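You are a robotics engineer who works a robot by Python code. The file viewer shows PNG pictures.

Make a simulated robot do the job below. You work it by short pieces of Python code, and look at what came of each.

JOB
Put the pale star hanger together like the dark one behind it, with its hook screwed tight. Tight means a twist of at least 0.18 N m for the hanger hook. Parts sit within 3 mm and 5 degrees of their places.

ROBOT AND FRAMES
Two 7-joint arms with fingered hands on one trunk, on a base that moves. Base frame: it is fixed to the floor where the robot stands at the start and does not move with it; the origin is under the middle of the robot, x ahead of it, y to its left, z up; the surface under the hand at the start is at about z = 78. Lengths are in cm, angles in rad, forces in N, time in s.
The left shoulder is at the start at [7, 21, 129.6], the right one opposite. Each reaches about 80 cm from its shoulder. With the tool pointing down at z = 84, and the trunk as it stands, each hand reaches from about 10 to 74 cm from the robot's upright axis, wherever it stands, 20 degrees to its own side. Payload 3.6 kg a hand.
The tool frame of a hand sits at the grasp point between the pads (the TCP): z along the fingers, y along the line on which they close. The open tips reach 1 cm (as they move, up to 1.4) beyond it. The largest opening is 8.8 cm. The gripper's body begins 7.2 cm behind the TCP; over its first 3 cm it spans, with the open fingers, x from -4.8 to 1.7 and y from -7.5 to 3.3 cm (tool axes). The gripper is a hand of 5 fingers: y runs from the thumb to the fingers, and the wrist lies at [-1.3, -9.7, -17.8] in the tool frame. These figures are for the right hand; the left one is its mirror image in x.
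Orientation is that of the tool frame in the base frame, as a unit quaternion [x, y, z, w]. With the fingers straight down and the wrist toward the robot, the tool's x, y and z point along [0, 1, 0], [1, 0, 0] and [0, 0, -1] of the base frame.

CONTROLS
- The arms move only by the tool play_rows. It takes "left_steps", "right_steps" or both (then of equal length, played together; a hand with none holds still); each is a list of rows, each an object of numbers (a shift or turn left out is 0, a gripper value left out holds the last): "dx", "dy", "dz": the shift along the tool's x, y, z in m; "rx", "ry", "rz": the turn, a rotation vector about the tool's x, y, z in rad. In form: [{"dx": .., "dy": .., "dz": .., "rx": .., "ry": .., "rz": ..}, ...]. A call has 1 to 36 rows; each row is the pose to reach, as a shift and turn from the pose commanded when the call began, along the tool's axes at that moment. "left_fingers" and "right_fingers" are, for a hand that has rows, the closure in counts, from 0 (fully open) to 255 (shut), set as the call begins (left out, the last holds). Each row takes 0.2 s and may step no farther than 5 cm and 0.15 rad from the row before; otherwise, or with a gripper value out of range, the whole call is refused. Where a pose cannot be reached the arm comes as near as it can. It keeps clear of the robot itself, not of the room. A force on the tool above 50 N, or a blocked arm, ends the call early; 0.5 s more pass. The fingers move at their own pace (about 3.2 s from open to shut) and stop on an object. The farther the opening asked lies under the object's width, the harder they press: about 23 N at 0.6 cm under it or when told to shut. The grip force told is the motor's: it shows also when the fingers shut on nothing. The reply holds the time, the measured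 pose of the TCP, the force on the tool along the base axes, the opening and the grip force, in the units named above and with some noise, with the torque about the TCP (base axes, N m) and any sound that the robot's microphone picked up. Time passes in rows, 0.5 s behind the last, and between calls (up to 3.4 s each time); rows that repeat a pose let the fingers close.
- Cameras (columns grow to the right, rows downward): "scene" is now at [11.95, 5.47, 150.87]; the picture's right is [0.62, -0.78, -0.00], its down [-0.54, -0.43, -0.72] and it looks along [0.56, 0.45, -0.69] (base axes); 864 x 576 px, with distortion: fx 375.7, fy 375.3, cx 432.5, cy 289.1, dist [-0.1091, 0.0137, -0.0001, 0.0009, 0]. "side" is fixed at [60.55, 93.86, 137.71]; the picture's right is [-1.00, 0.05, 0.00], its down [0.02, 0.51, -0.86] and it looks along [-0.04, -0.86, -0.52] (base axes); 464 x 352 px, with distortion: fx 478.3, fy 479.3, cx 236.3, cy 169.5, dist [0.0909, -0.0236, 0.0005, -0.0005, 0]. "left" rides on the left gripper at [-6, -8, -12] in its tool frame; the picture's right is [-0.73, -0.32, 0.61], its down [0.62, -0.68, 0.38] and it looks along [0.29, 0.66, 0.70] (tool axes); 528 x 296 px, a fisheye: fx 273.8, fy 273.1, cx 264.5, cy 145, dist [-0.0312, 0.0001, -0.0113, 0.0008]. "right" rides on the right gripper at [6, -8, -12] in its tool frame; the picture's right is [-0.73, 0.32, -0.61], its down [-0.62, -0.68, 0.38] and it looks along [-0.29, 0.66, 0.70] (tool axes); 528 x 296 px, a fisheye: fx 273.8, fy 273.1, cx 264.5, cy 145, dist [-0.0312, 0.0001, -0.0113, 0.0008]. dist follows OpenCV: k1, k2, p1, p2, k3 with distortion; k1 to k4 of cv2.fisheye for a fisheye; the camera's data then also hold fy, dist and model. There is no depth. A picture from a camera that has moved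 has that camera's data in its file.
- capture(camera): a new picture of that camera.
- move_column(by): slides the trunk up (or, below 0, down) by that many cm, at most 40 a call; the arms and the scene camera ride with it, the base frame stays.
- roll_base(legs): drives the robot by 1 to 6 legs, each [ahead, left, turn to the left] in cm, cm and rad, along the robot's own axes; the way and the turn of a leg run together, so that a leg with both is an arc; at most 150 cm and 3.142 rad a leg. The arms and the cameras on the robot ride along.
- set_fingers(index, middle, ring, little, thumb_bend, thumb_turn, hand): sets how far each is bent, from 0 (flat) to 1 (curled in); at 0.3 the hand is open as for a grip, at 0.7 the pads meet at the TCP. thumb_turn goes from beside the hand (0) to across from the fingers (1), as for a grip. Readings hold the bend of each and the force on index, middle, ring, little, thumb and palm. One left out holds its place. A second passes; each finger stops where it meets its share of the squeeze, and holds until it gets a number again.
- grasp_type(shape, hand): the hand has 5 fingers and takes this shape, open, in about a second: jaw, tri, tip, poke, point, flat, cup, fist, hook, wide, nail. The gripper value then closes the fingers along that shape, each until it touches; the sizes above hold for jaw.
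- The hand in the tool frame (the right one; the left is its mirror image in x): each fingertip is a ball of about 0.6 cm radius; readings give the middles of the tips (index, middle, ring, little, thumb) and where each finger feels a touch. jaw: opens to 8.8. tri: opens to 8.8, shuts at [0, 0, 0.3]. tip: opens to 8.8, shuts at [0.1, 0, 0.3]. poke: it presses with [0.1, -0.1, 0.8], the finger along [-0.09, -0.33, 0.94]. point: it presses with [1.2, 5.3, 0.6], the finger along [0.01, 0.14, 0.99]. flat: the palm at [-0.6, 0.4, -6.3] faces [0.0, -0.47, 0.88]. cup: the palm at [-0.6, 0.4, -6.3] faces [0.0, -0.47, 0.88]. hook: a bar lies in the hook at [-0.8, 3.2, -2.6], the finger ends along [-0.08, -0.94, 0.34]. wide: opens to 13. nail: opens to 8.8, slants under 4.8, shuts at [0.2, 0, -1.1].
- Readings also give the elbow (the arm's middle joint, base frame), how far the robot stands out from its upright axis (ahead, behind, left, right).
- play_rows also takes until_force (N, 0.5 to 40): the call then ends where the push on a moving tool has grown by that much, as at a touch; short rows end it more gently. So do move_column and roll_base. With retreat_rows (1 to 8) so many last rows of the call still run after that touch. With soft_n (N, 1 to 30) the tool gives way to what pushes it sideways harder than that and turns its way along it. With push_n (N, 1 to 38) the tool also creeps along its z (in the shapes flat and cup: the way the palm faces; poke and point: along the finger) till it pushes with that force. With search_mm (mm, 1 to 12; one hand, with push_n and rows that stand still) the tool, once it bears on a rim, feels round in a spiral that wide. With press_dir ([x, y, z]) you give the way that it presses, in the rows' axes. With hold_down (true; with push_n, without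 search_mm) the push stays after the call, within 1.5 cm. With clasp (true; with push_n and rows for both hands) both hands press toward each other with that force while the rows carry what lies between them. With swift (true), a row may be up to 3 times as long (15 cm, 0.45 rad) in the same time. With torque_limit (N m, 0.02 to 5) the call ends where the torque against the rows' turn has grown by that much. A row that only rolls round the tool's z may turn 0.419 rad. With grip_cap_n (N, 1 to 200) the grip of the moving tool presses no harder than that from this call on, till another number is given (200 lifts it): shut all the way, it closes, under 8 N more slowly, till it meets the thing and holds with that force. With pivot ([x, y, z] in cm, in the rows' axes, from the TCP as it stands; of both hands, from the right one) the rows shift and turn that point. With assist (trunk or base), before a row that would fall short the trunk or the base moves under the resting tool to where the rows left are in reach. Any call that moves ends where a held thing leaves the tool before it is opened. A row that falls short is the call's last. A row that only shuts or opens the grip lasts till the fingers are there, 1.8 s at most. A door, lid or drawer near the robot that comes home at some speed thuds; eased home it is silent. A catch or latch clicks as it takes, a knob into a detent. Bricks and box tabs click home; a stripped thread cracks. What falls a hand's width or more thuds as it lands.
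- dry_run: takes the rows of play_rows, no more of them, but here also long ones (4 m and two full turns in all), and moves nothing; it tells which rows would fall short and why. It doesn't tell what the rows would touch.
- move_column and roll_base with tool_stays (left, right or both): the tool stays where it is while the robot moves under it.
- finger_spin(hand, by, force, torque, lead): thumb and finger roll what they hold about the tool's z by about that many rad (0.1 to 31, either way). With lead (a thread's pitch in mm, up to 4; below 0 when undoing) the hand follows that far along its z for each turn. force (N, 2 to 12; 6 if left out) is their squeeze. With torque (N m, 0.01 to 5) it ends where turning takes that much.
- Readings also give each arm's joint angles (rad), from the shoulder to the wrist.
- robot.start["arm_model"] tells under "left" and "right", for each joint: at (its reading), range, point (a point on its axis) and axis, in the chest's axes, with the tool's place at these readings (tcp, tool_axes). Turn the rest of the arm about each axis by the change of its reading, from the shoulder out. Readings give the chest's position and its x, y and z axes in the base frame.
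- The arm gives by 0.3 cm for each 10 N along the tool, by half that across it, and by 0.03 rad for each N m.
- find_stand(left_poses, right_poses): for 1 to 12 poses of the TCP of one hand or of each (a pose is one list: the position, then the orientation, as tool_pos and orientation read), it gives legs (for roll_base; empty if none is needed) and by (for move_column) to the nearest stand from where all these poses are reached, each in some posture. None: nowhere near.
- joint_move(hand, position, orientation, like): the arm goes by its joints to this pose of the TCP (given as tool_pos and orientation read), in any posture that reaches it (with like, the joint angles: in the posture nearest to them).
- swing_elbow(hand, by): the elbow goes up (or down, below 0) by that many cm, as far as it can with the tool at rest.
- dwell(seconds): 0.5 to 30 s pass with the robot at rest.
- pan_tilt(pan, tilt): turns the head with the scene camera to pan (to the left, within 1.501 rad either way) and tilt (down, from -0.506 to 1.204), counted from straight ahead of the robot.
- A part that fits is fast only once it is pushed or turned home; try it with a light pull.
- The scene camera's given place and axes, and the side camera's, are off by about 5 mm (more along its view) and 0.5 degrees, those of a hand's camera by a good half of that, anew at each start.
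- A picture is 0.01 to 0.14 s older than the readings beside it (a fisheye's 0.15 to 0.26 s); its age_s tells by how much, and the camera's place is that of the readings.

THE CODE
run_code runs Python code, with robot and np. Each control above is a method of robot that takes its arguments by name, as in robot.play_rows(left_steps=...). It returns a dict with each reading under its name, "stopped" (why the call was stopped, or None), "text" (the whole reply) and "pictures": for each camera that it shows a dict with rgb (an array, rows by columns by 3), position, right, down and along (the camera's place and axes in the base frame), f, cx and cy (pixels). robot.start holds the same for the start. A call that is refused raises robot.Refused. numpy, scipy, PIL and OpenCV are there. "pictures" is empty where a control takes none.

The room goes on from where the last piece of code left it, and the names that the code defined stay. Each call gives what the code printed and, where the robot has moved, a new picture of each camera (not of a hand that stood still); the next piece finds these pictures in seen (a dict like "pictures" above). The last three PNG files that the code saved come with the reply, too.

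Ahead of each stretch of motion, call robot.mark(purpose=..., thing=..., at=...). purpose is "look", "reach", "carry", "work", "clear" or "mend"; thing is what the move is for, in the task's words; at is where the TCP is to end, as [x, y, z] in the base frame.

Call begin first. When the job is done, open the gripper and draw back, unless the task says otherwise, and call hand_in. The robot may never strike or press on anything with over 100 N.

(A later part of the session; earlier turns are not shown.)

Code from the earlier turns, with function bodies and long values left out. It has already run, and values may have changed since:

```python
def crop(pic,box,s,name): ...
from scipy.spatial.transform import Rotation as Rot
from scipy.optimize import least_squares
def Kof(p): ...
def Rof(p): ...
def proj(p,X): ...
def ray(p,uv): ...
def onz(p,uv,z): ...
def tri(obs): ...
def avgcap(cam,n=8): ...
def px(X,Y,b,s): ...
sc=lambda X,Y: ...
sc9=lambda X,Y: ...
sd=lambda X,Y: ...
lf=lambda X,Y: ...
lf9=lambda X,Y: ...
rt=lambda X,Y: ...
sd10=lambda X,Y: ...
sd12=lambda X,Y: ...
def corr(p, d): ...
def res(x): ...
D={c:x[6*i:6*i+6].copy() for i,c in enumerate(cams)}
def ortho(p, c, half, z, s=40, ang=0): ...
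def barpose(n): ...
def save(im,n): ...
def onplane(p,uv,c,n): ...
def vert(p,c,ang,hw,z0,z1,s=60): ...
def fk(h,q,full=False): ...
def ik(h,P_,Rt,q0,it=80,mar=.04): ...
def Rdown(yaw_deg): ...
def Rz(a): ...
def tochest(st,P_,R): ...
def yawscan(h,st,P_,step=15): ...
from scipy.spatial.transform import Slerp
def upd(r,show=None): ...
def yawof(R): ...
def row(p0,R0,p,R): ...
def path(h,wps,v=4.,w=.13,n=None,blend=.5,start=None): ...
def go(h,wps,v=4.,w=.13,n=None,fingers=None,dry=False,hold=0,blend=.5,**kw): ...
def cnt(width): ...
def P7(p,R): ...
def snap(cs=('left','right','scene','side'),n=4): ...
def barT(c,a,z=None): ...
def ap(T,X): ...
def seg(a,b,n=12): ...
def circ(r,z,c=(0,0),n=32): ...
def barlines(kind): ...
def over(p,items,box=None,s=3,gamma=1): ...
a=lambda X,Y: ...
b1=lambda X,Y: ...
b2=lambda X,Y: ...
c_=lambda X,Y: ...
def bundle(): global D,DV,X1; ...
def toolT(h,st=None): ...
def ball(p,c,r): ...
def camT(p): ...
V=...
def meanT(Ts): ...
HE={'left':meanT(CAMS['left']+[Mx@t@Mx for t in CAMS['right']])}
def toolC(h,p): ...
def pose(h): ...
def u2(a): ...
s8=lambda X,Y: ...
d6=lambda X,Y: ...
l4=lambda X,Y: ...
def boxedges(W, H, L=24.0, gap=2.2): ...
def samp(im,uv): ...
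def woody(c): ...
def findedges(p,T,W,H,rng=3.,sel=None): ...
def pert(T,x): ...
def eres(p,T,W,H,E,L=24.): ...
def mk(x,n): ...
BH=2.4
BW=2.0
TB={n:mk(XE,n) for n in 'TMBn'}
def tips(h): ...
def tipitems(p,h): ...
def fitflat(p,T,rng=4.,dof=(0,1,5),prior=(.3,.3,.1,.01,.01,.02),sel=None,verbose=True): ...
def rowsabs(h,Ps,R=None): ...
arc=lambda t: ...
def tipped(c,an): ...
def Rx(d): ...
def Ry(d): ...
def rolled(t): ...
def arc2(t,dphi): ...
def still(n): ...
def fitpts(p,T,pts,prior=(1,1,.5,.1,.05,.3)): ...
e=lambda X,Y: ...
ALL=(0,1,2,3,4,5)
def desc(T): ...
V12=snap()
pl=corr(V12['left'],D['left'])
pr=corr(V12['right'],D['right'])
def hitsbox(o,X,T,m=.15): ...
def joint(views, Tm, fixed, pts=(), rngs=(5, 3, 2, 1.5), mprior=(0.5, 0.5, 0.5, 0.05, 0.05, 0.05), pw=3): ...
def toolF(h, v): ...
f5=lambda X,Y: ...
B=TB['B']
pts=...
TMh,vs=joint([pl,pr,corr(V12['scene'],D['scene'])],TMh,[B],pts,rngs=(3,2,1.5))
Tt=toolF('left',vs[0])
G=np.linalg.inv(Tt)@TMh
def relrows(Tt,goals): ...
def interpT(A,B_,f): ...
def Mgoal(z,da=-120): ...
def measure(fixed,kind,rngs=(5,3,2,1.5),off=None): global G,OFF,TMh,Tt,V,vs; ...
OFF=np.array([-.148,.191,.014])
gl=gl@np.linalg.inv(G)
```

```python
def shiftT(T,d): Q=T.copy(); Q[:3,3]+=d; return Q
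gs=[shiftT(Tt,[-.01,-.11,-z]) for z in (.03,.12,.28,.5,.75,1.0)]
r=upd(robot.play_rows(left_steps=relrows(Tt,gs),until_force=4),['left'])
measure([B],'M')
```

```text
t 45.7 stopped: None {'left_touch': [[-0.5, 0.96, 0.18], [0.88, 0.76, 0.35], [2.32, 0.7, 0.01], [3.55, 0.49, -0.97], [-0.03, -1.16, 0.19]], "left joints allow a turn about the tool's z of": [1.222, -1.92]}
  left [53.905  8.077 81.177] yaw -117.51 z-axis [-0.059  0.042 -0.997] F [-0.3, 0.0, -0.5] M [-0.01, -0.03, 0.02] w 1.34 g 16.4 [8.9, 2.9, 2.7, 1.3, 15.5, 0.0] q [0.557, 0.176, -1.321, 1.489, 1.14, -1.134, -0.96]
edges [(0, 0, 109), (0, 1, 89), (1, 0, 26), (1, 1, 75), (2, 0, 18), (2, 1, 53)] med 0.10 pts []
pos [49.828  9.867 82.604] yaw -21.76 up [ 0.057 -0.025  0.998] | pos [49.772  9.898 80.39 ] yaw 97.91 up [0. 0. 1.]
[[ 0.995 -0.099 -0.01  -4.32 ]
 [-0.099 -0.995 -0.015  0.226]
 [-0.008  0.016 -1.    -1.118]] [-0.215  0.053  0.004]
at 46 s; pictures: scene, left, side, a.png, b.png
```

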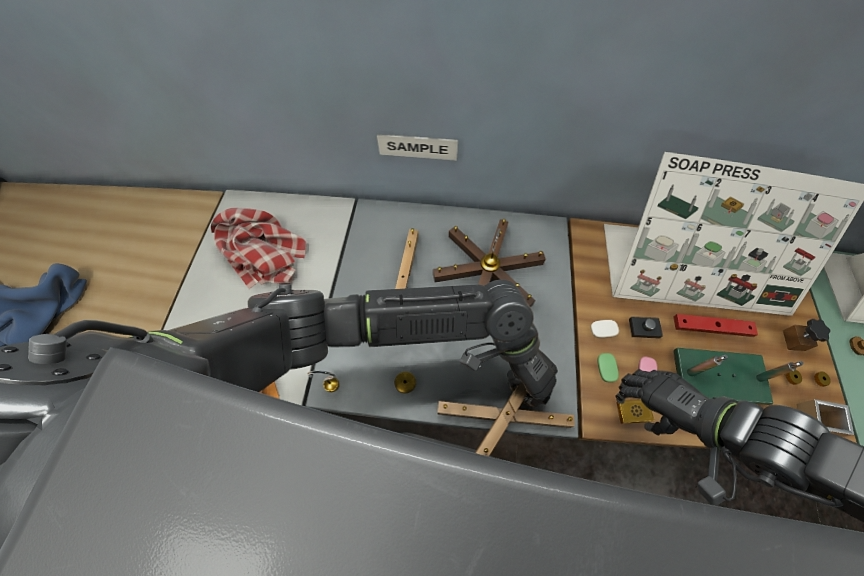

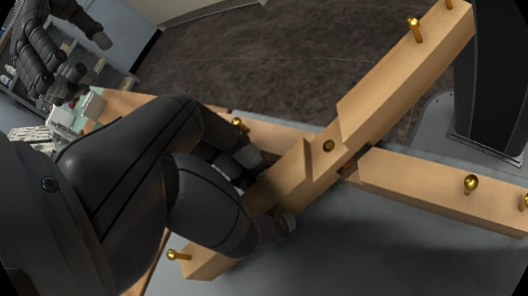

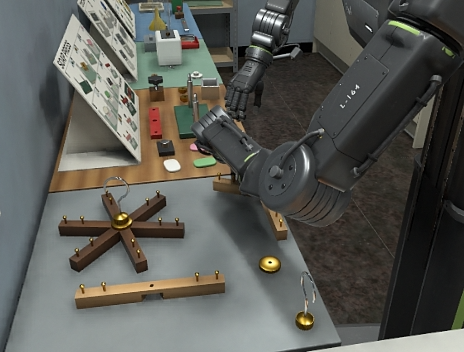

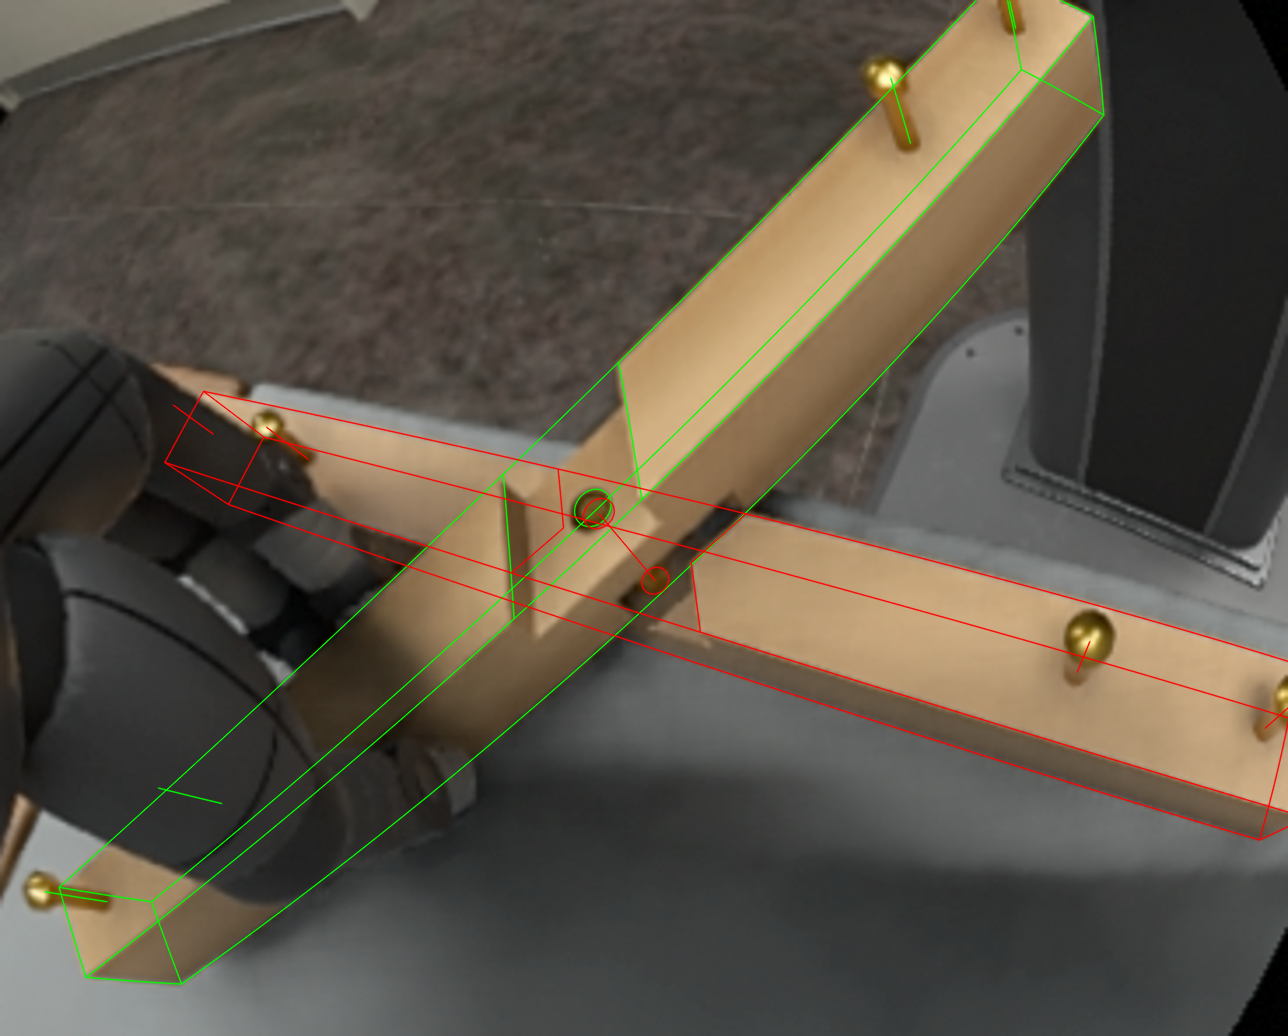

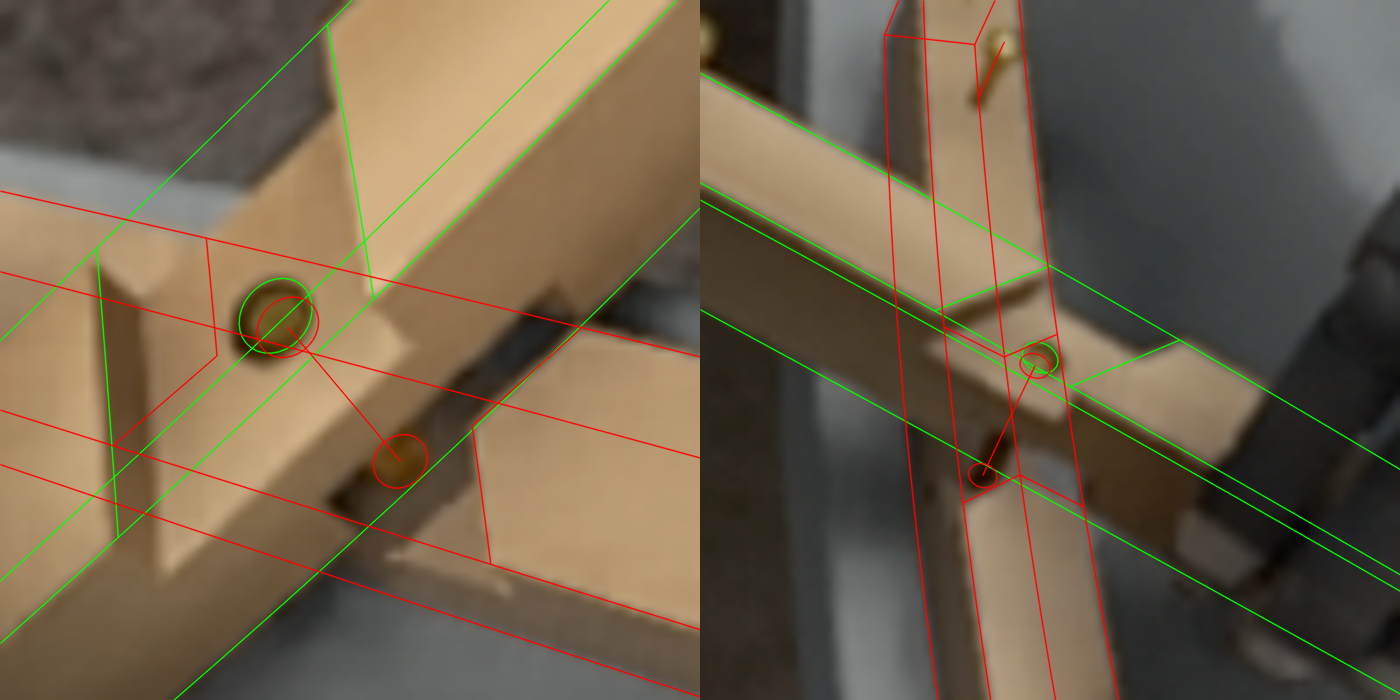

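```python
gl=Mgoal(81.85); gl[:2,3]=ap(TMh,[0,0,-1.3])[0,:2]; gl=gl@np.linalg.inv(G)
r=upd(robot.play_rows(left_steps=relrows(Tt,[interpT(Tt,gl,f) for f in (.2,.45,.75,1)]),until_force=4),['left'])
measure([B],'M')
```

```text
t 47.0 stopped: None {'left_touch': [[-0.46, 0.91, 0.32], [0.9, 0.82, 0.4], [2.29, 0.62, 0.0], [3.65, 0.56, -0.99], [-0.05, -1.02, 0.12]], "left joints allow a turn about the tool's z of": [1.396, -1.92]}
  left [54.046  7.864 80.578] yaw -117.91 z-axis [ 0.002  0.013 -1.   ] F [0.0, -0.2, -0.5] M [-0.01, -0.01, 0.02] w 1.33 g 15.6 [8.9, 3.1, 1.6, 1.6, 15.3, 0.0] q [0.539, 0.19, -1.335, 1.511, 1.086, -1.082, -0.974]
edges [(0, 0, 109), (0, 1, 76), (1, 0, 32), (1, 1, 75), (2, 0, 17), (2, 1, 54)] med 0.13 pts []
pos [49.809  9.755 81.427] yaw -22.24 up [-0.058  0.028  0.998] | pos [49.772  9.898 80.39 ] yaw 97.91 up [0. 0. 1.]
[[ 0.993 -0.095 -0.071 -4.238]
 [-0.096 -0.995 -0.01   0.232]
 [-0.07   0.017 -0.997 -0.771]] [-0.378  0.138  0.05 ]
at 47 s; pictures: scene, left, side, a.png, b.png
```

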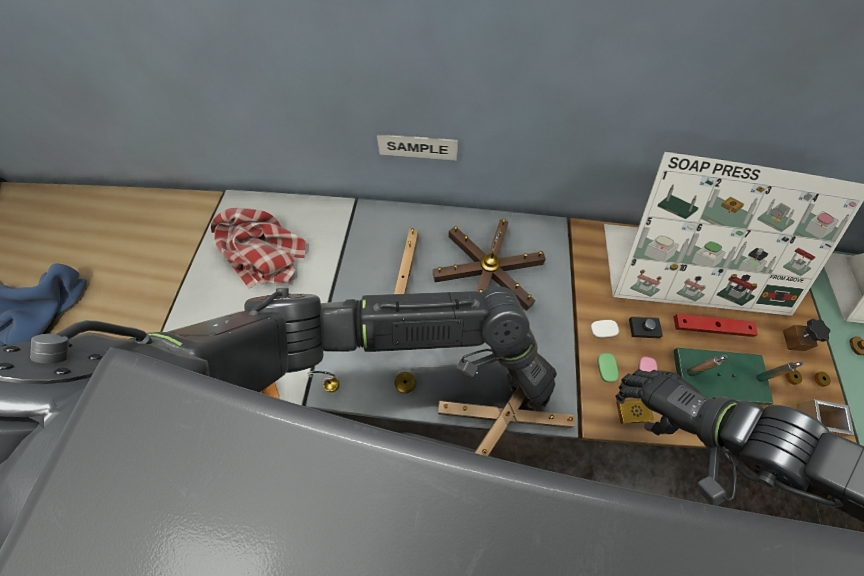

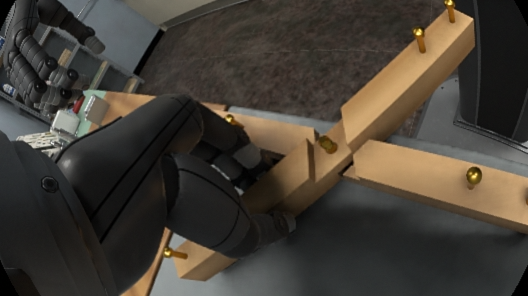

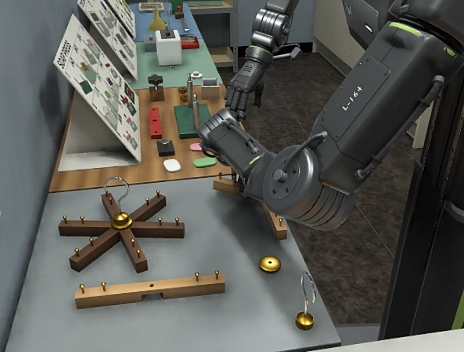

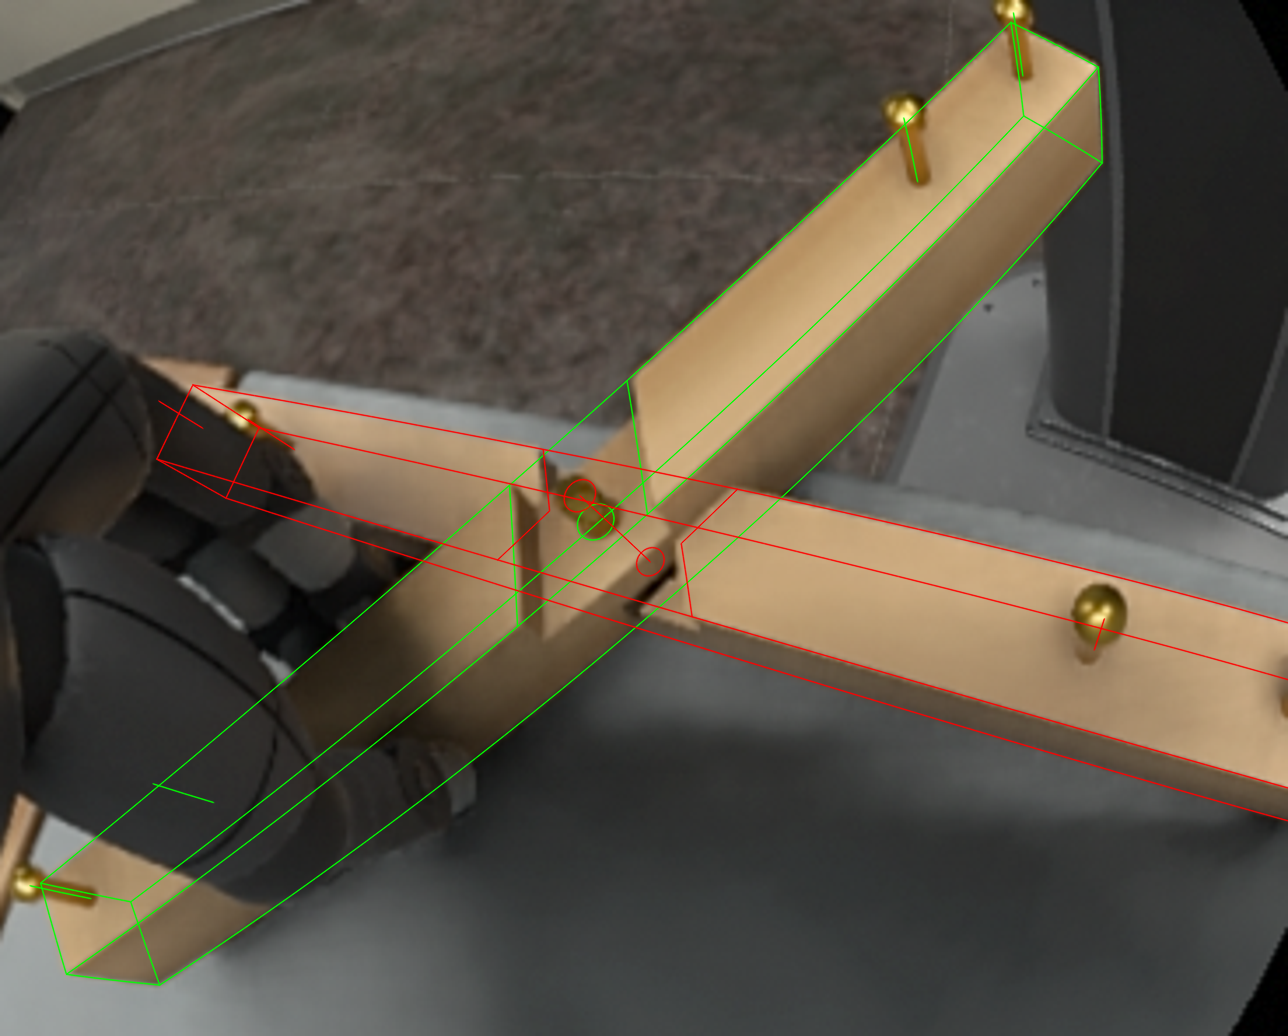

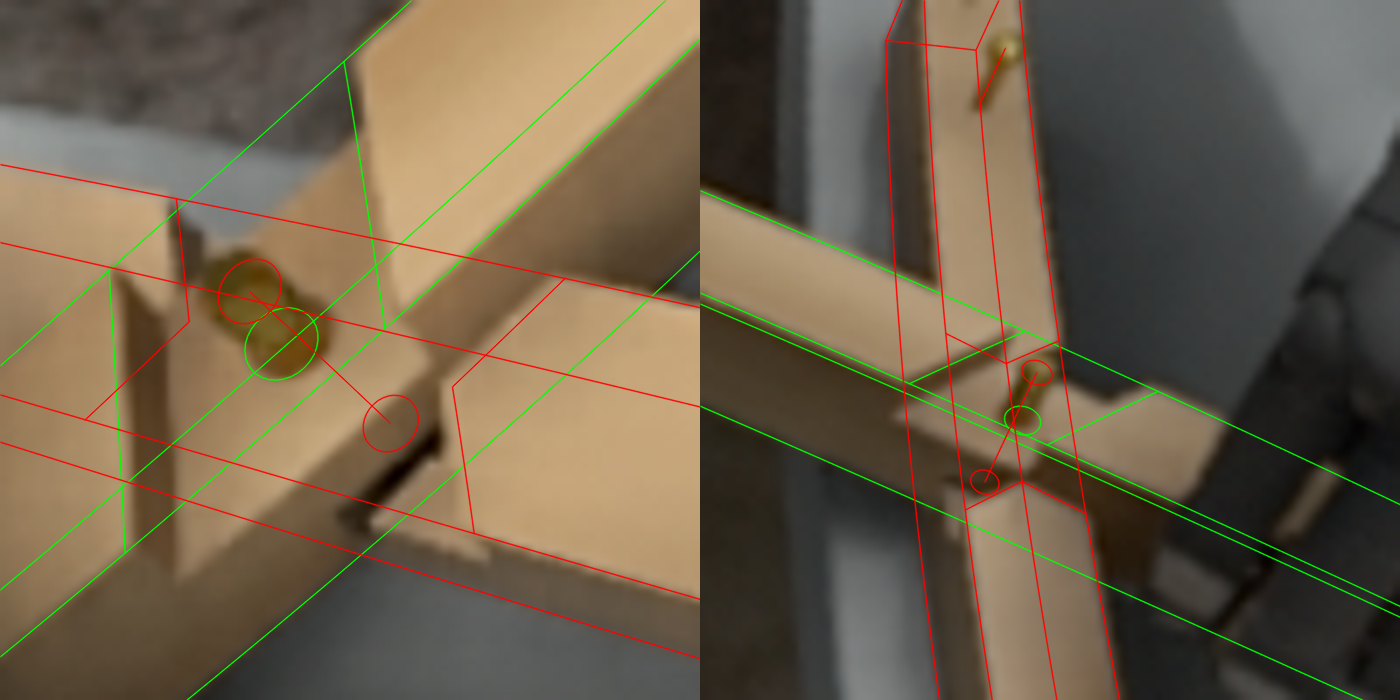

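```python
Gm=G.copy(); Gm[:3,:3]=Ry(-1.9)@G[:3,:3]; Gm[2,3]=-.95; print(Gm)
gl=Mgoal(80.3); gl[:2,3]=ap(TMh,[0,0,-1.3])[0,:2]; gl=gl@np.linalg.inv(Gm)
robot.mark(purpose='carry',thing='middle bar of the pale star hanger',at=[float(v) for v in gl[:3,3]])
r=upd(robot.play_rows(left_steps=relrows(Tt,[interpT(Tt,gl,f) for f in (.15,.35,.55,.75,.9,1)]),until_force=5),['left'])
measure([B],'M')
```

```text
[[ 0.995 -0.095 -0.038 -4.238]
 [-0.096 -0.995 -0.01   0.232]
 [-0.037  0.014 -0.999 -0.95 ]
 [ 0.     0.     0.     1.   ]]
t 49.5 stopped: None {'left_touch': [[-0.5, 0.85, 0.29], [0.95, 0.84, 0.34], [2.29, 0.66, 0.05], [3.6, 0.51, -0.94], [0.11, -1.08, 0.23]], "left joints allow a turn about the tool's z of": [1.222, -1.92]}
  left [54.103  8.069 79.128] yaw -117.88 z-axis [-0.029  0.026 -0.999] F [-0.5, -0.1, 0.0] M [0.01, 0.02, 0.03] w 1.33 g 15.7 [9.1, 3.3, 0.8, 1.7, 14.3, 0.1] q [0.534, 0.169, -1.332, 1.436, 1.124, -1.079, -1.023]
edges [(0, 0, 107), (0, 1, 85), (1, 0, 43), (1, 1, 90), (2, 0, 18), (2, 1, 50)] med 0.10 pts []
pos [49.787  9.954 80.312] yaw -22.40 up [0.005 0.006 1.   ] | pos [49.772  9.898 80.39 ] yaw 97.91 up [0. 0. 1.]
[[ 0.995 -0.094 -0.035 -4.266]
 [-0.095 -0.995 -0.017  0.206]
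 [-0.034  0.02  -0.999 -0.965]] [-0.478  0.101  0.065]
at 49 s; pictures: scene, left, side, a.png, b.png
```

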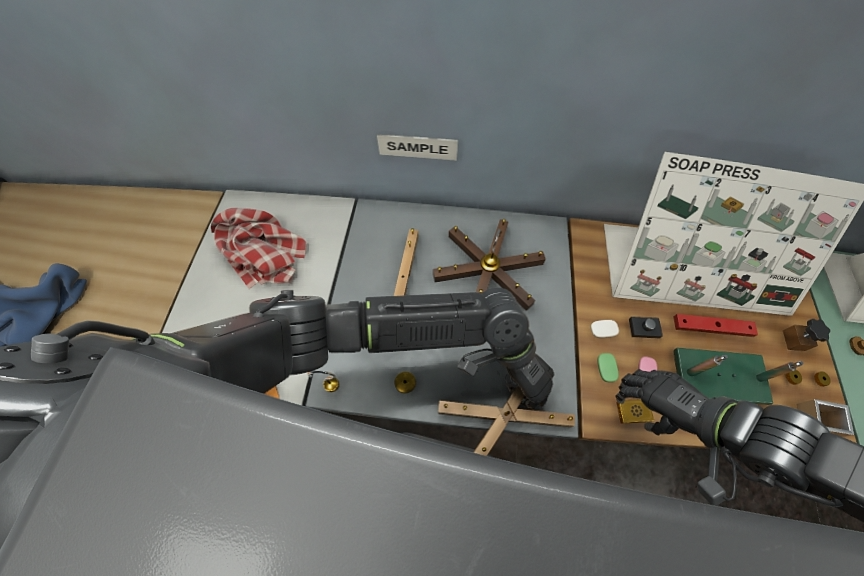

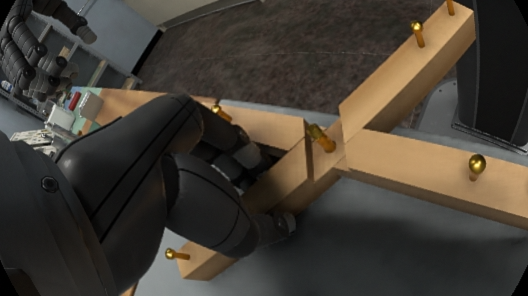

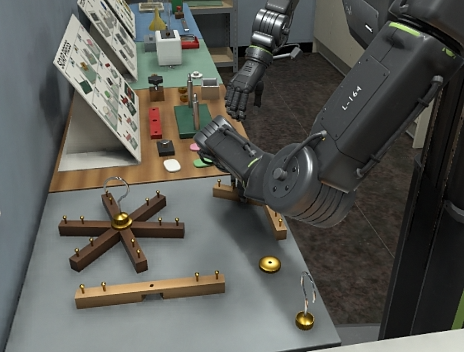

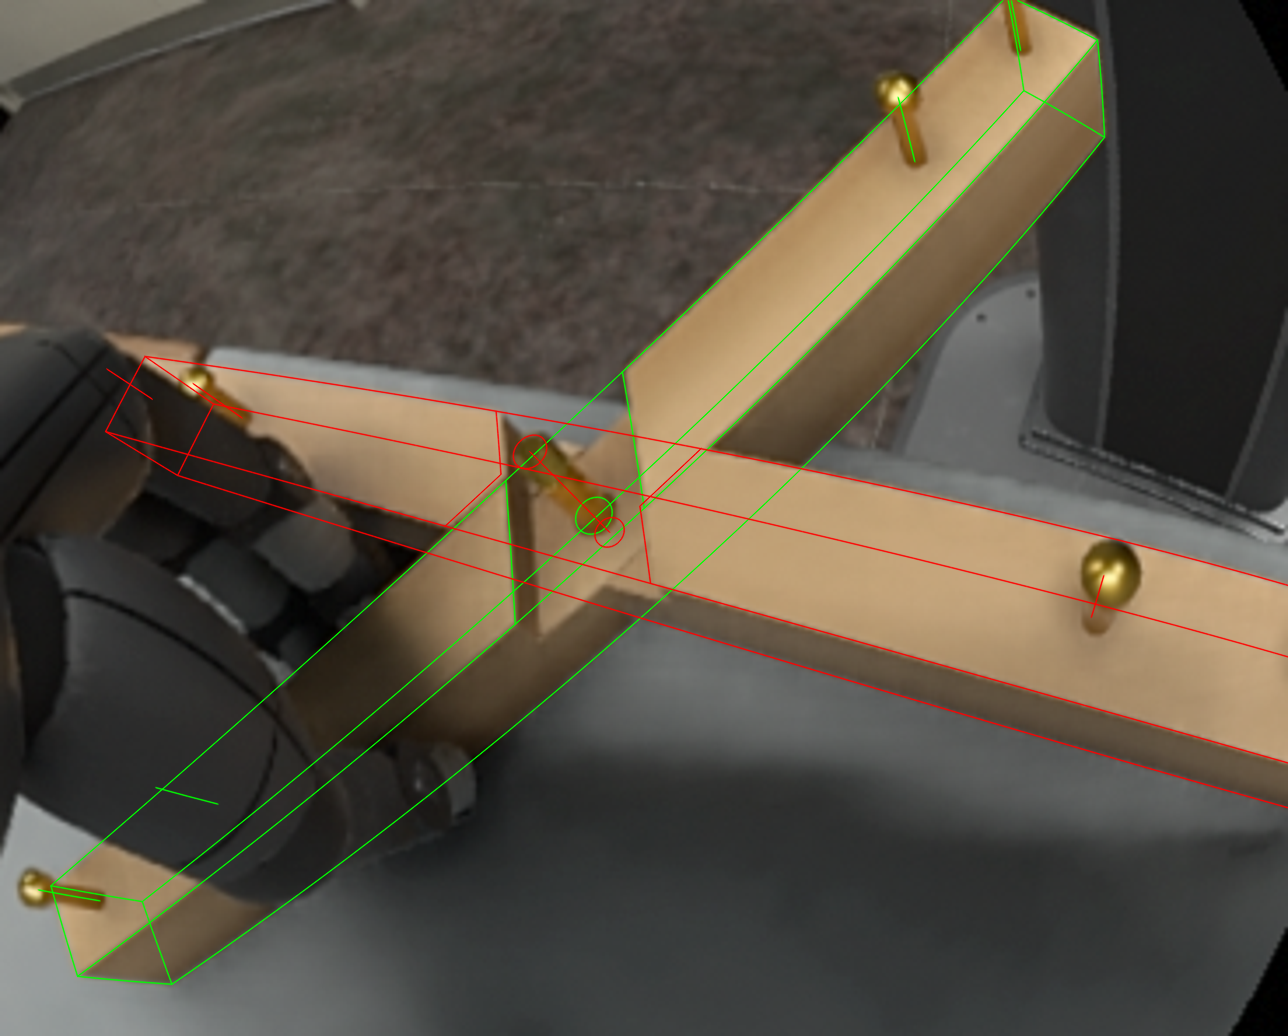

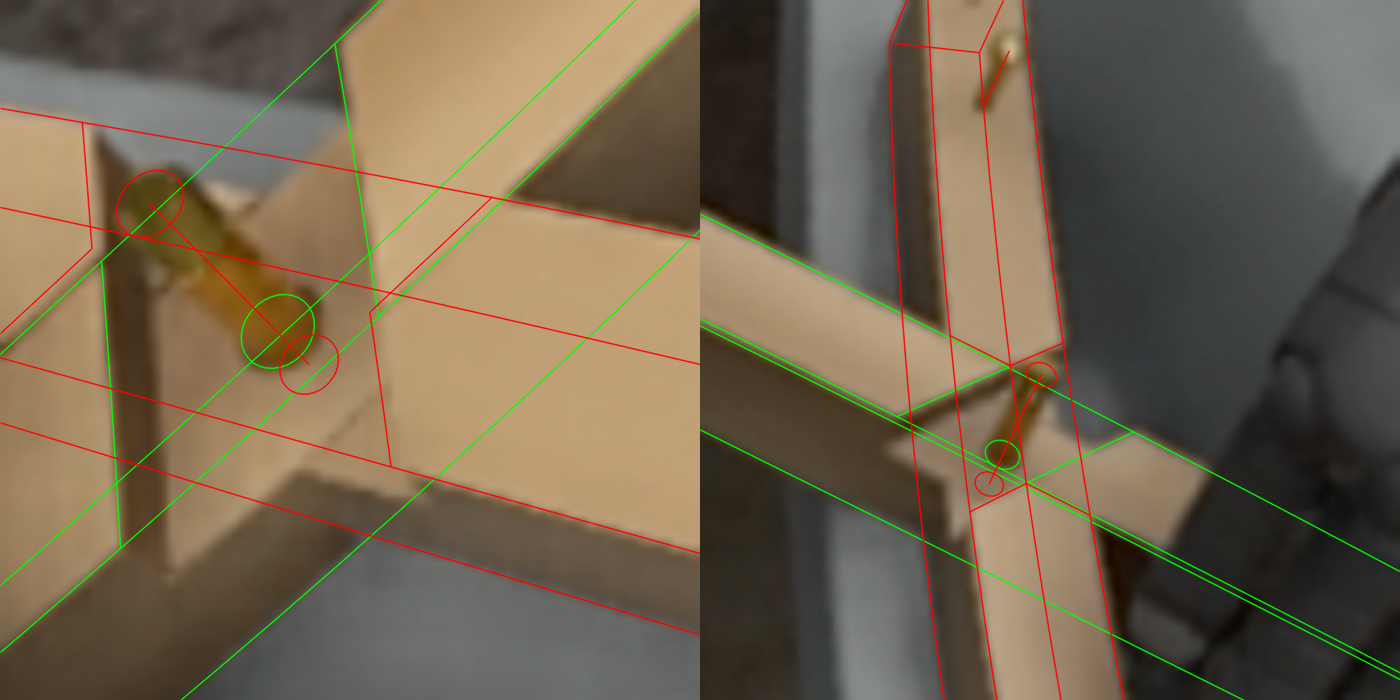

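```python
p0,R0=pose('left')
robot.mark(purpose='clear',thing='middle bar of the pale star hanger',at=[float(v) for v in p0+[0,0,5]])
r=upd(robot.play_rows(left_steps=rowsabs('left',[p0,p0+[0,0,.4],p0+[0,0,1.5],p0+[0.1,0,3.2],p0+[.4,.4,5]]),left_fingers=cnt(2.7)),['left'])
TT=TB['T']; an=np.arctan2(TT[1,0],TT[0,0]); g=np.r_[TT[:2,3]+4.4*u2(an),79.4]; Rg=Rdown(np.degrees(an)-90-5.5)
robot.mark(purpose='reach',thing='top bar of the pale star hanger',at=[float(v) for v in g])
r=go('left',[((62,27,86.5),Rdown(-100)),(g+[-1,0,6.5],Rg),(g+[0,0,4.5],Rg)],v=3.5,fingers=cnt(3.8))
V=snap(); pl=corr(V['left'],D['left']); TT=fitflat(pl,TT,dof=(0,1,2,5))
save(over(pl,[(TT,barlines('T'))],(160,0,528,296),3),'a.png')
```

```text
t 51.9 stopped: None {"left joints allow a turn about the tool's z of": [1.571, -1.92]}
  left [54.209  8.481 84.23 ] yaw -117.86 z-axis [-0.029  0.023 -0.999] F [-0.3, 0.3, 0.2] M [-0.01, 0.01, -0.01] w 2.6 g 0.1 [0.0, 0.1, 0.1, 0.0, 0.1, 0.0] q [0.579, 0.215, -1.306, 1.611, 1.122, -1.171, -0.899]
t 55.4 stopped: None {"left joints allow a turn about the tool's z of": [0.698, -2.094]}
  left [76.118 35.54  84.012] yaw -90.43 z-axis [ 0.001  0.001 -1.   ] F [1.6, -1.0, -0.1] M [0.05, 0.01, -0.02] w 3.63 g 0.0 [0.1, 0.0, 0.1, 0.0, 0.0, 0.1] q [0.696, 0.583, -0.932, 1.159, 1.55, -1.154, -1.377]
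fit [ 0.041 -0.029  0.028] [0.    0.    0.211] n [129] med 0.10
at 55 s; pictures: scene, left, side, a.png
```

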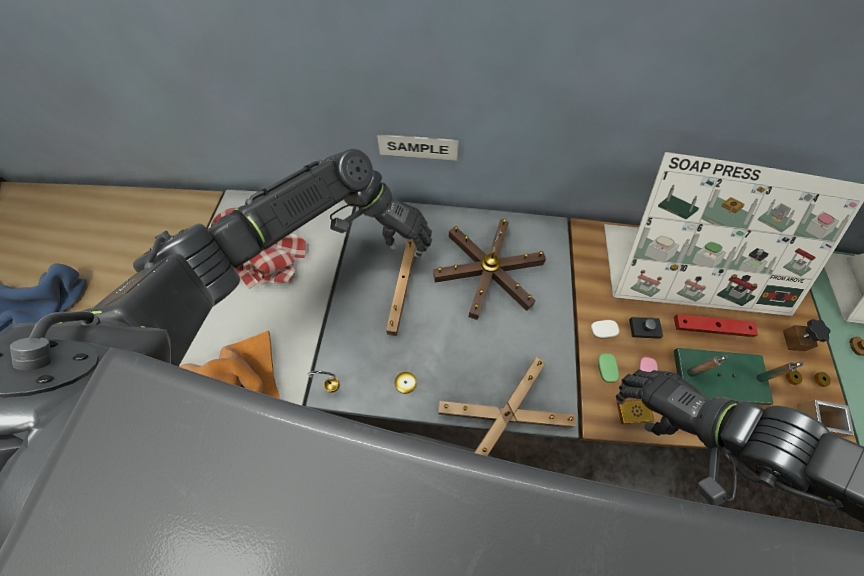

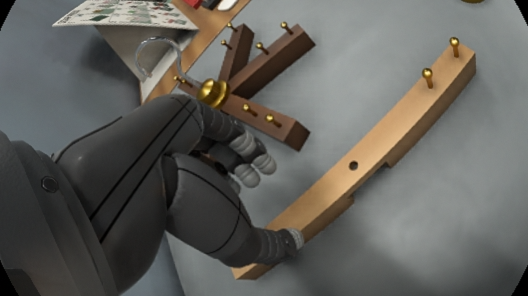

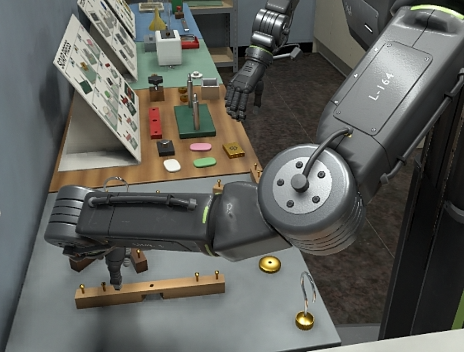

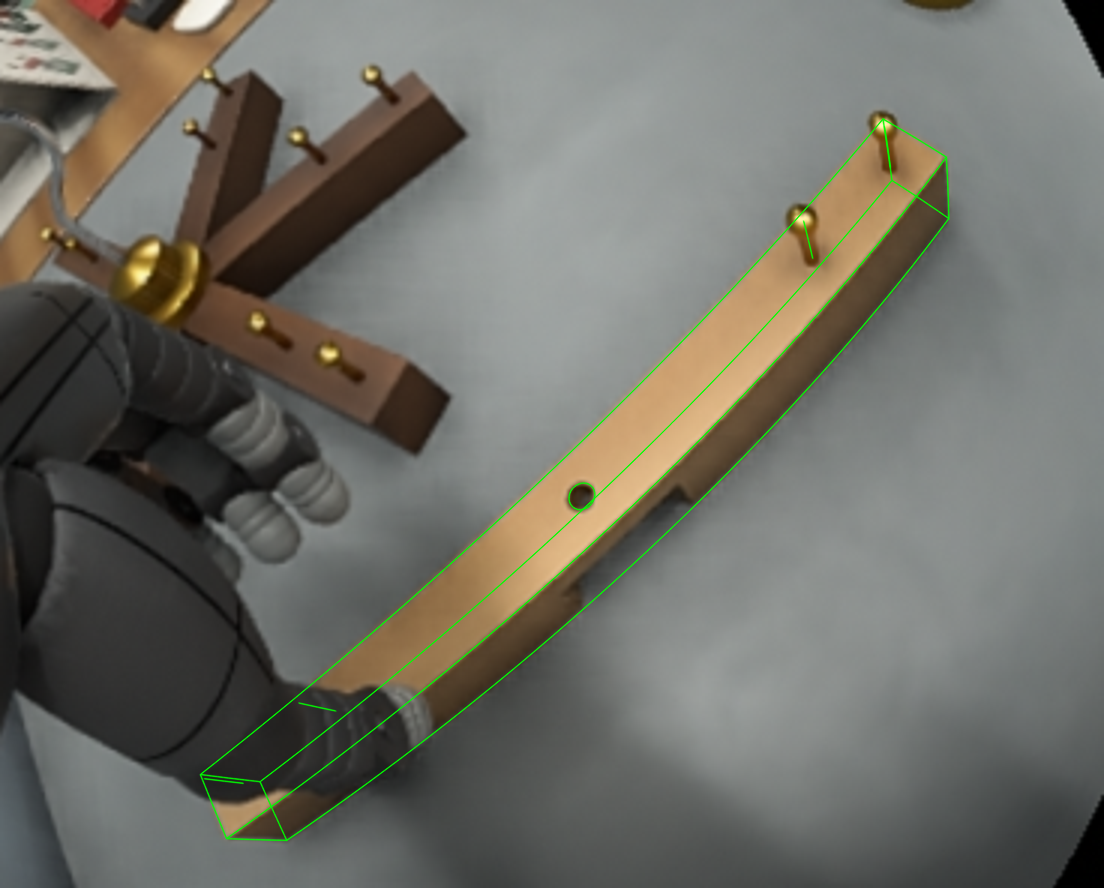

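```python
VX=V
an=np.arctan2(TT[1,0],TT[0,0]); g=np.r_[TT[:2,3]+4.5*u2(an)+.15*u2(an-np.pi/2),79.3]; Rg=Rdown(np.degrees(an)-90-5.5)
r=go('left',[(g,Rg)],v=1.1)
V=snap(('left',)); pl=corr(V['left'],D['left']); TT2=fitflat(pl,TT,dof=(0,1,2,5))
if len(findedges(pl,TT2,BW,BH,1.5)[0])>70 and np.linalg.norm(TT2[:3,3]-TT[:3,3])<.4:
    r=upd(robot.play_rows(left_steps=still(1),left_fingers=255,grip_cap_n=16),['left'])
    V=snap(('left',)); pl=corr(V['left'],D['left']); TT2=fitflat(pl,TT2,rng=7,dof=ALL,prior=(.3,.3,.1,.05,.03,.1))
save(over(pl,[(TT2,barlines('T'))],(160,0,528,296),3.5),'a.png')
# where the cross stands now
pcs=[corr(VX['scene'],D['scene']),corr(VX['right'],D['right'])]
B2=fitflat(pcs,B,rng=3); print(desc(B2))
```

```text
t 57.1 stopped: None {"left joints allow a turn about the tool's z of": [0.524, -2.618]}
  left [76.314 35.513 79.254] yaw -90.17 z-axis [ 0.001  0.001 -1.   ] F [0.3, 0.2, 0.1] M [0.06, -0.02, 0.03] w 3.63 g 0.0 [0.1, 0.0, 0.0, 0.1, 0.0, 0.0] q [0.679, 0.482, -0.923, 0.944, 1.555, -1.112, -1.531]
fit [ 0.105  0.06  -0.133] [ 0.     0.    -0.354] n [119] med 0.09
t 59.0 stopped: None {'left_mean force': [0.15, 0.04, 0.27], 'left_touch': [[-0.59, 0.79, 0.4], [0.8, 0.63, 0.3], [2.15, 0.39, 0.07], None, [-0.15, -1.34, 0.32]], 'right_mean force': [0.19, 0.24, 0.05], "left joints allow a turn about the tool's z of": [0.524, -2.618]}
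  left [76.325 35.494 79.254] yaw -90.20 z-axis [ 0.002  0.001 -1.   ] F [0.4, 0.3, 0.6] M [0.03, 0.01, 0.02] w 1.03 g 15.6 [10.8, 2.5, 2.8, 0.2, 16.3, 0.0] q [0.679, 0.482, -0.923, 0.944, 1.555, -1.112, -1.531]
fit [-0.638 -0.014  0.126] [-0.116  0.223  3.307] n [96] med 0.09
fit [ 0.229 -0.05   0.   ] [0.    0.    0.078] n [54, 81] med 0.14
pos [50.001  9.848 80.39 ] yaw 97.99 up [0. 0. 1.]
at 59 s; pictures: scene, left, side, a.png
```

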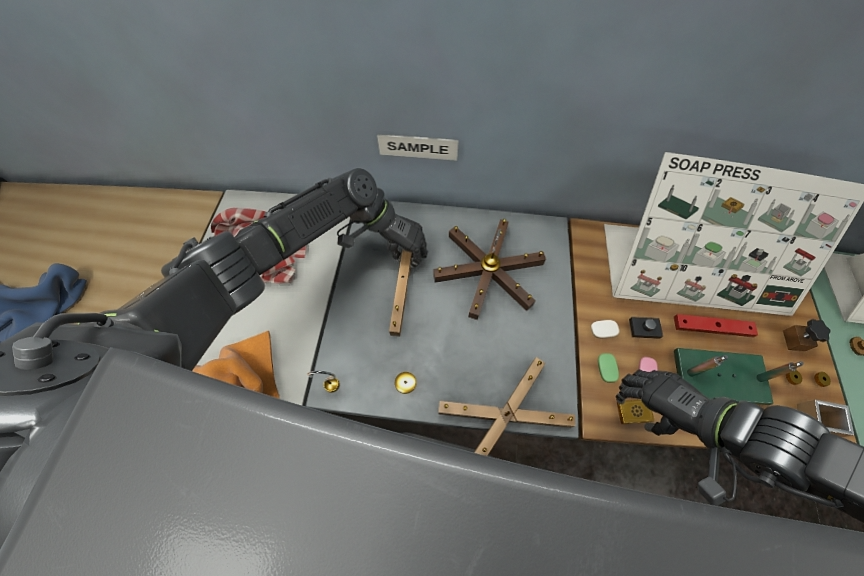

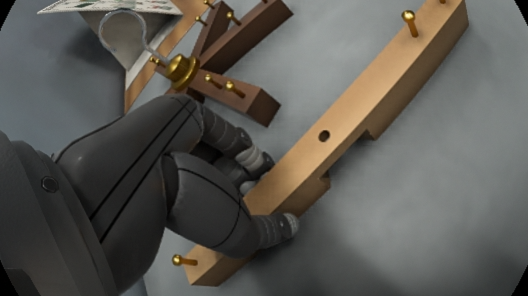

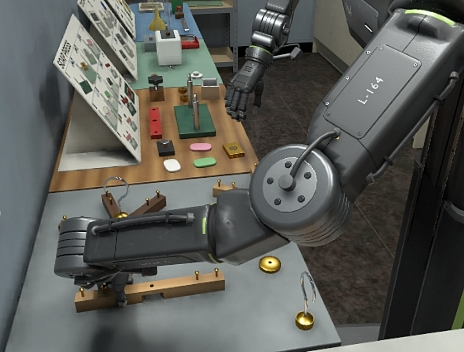

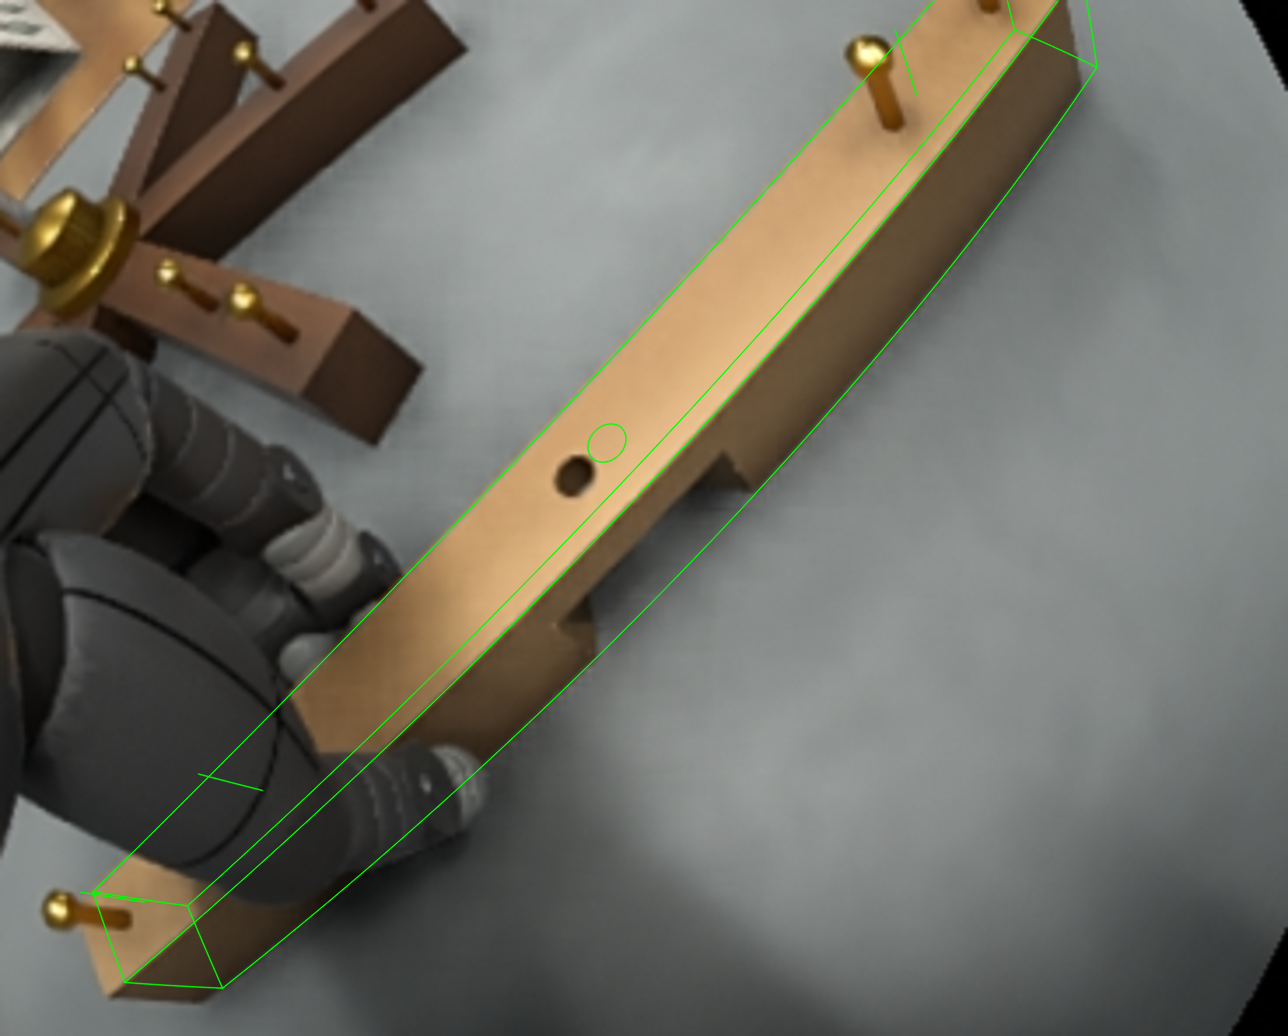

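```python
TT2=fitpts(pl,TT2,[((0,0,0),e(574,476)),((-7.52,0,1.47),e(870,55)),((-7.52,0,0),e(892,122)),((10.83,0,1.47),e(61,909)),((10.83,0,0),e(123,918))])
TT2=fitflat(pl,TT2,rng=2,dof=ALL,prior=(.03,.1,.1,.05,.03,.05)); G=np.linalg.inv(toolC('left',V['left']))@TT2; print(G)
B=B2; Mfix=Mgoal(80.39)
Dr=np.eye(4); Dr[:3,:3]=Ry(3); Dr[2,3]=.04; G=Dr@G; print(G)
goal=Mgoal(83.6,-60)@np.linalg.inv(G); p0,R0=pose('left')
w_=[(p0+[-.5,-.2,6.6],R0),(np.r_[(p0[:2]+goal[:2,3])/2+[-1,0],86.4],Slerp([0,1],Rot.from_matrix([R0,goal[:3,:3]]))(.55).as_matrix()),(goal[:3,3]+[0,0,3.3],goal[:3,:3]),(goal[:3,3],goal[:3,:3])]
txt=robot.dry_run(left_steps=path('left',w_,v=2.6,blend=.4))['text']; print(txt)
if 'every row' in txt:
    robot.mark(purpose='carry',thing='top bar of the pale star hanger',at=[float(goal[0,3]),float(goal[1,3]),79.3])
    r=go('left',w_,v=2.6,blend=.4)
    V=snap(); pl=corr(V['left'],D['left']); pr=corr(V['right'],D['right']); TMh=toolC('left',V['left'])@G
    its=[(TMh,barlines('T')),(B,barlines('B')),(Mfix,barlines('M'))]
    save(over(pl,its,(160,0,528,296),3.5,.8),'a.png'); save(over(pr,its,(60,0,300,190),5,.7),'b.png')
```

```text
pts [ 0.672 -0.005 -0.09 ] [-1.414 -0.19  -0.053] [-0.2 -0.2 -0.   0.   0.1  0.1 -0.6  0.2  0.6 -0.1]
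fit [0.018 0.076 0.045] [1.469 0.254 0.017] n [111] med 0.10
[[ 0.989 -0.146  0.007 -4.428]
 [-0.146 -0.989 -0.002  0.287]
 [ 0.007  0.001 -1.    -1.12 ]
 [ 0.     0.     0.     1.   ]]
[[ 0.988 -0.146 -0.046 -4.481]
 [-0.146 -0.989 -0.002  0.287]
 [-0.045  0.009 -0.999 -0.846]
 [ 0.     0.     0.     1.   ]]
every row is in reach
left fingertips at the last pose, as now bent (base frame): [[53.8, 11.0, 82.3], [55.1, 11.8, 82.3], [56.1, 12.7, 82.4], [57.3, 13.5, 83.5], [52.9, 13.6, 82.4]]
t 63.7 stopped: None {'left_touch': [[-0.65, 0.69, 0.42], [0.91, 0.57, 0.37], [2.36, 0.43, -0.03], [3.6, 0.37, -1.04], [-0.02, -1.39, 0.2]], "left joints allow a turn about the tool's z of": [3.142, -1.222]}
  left [53.781 11.971 82.632] yaw -60.47 z-axis [-0.04  -0.018 -0.999] F [0.7, 0.0, -0.9] M [0.04, -0.05, 0.0] w 0.98 g 15.8 [10.0, 2.2, 3.1, 1.1, 16.6, 0.0] q [0.173, 0.372, -1.133, 1.932, 0.276, -1.019, 0.136]
at 64 s; pictures: scene, left, side, a.png, b.png
```

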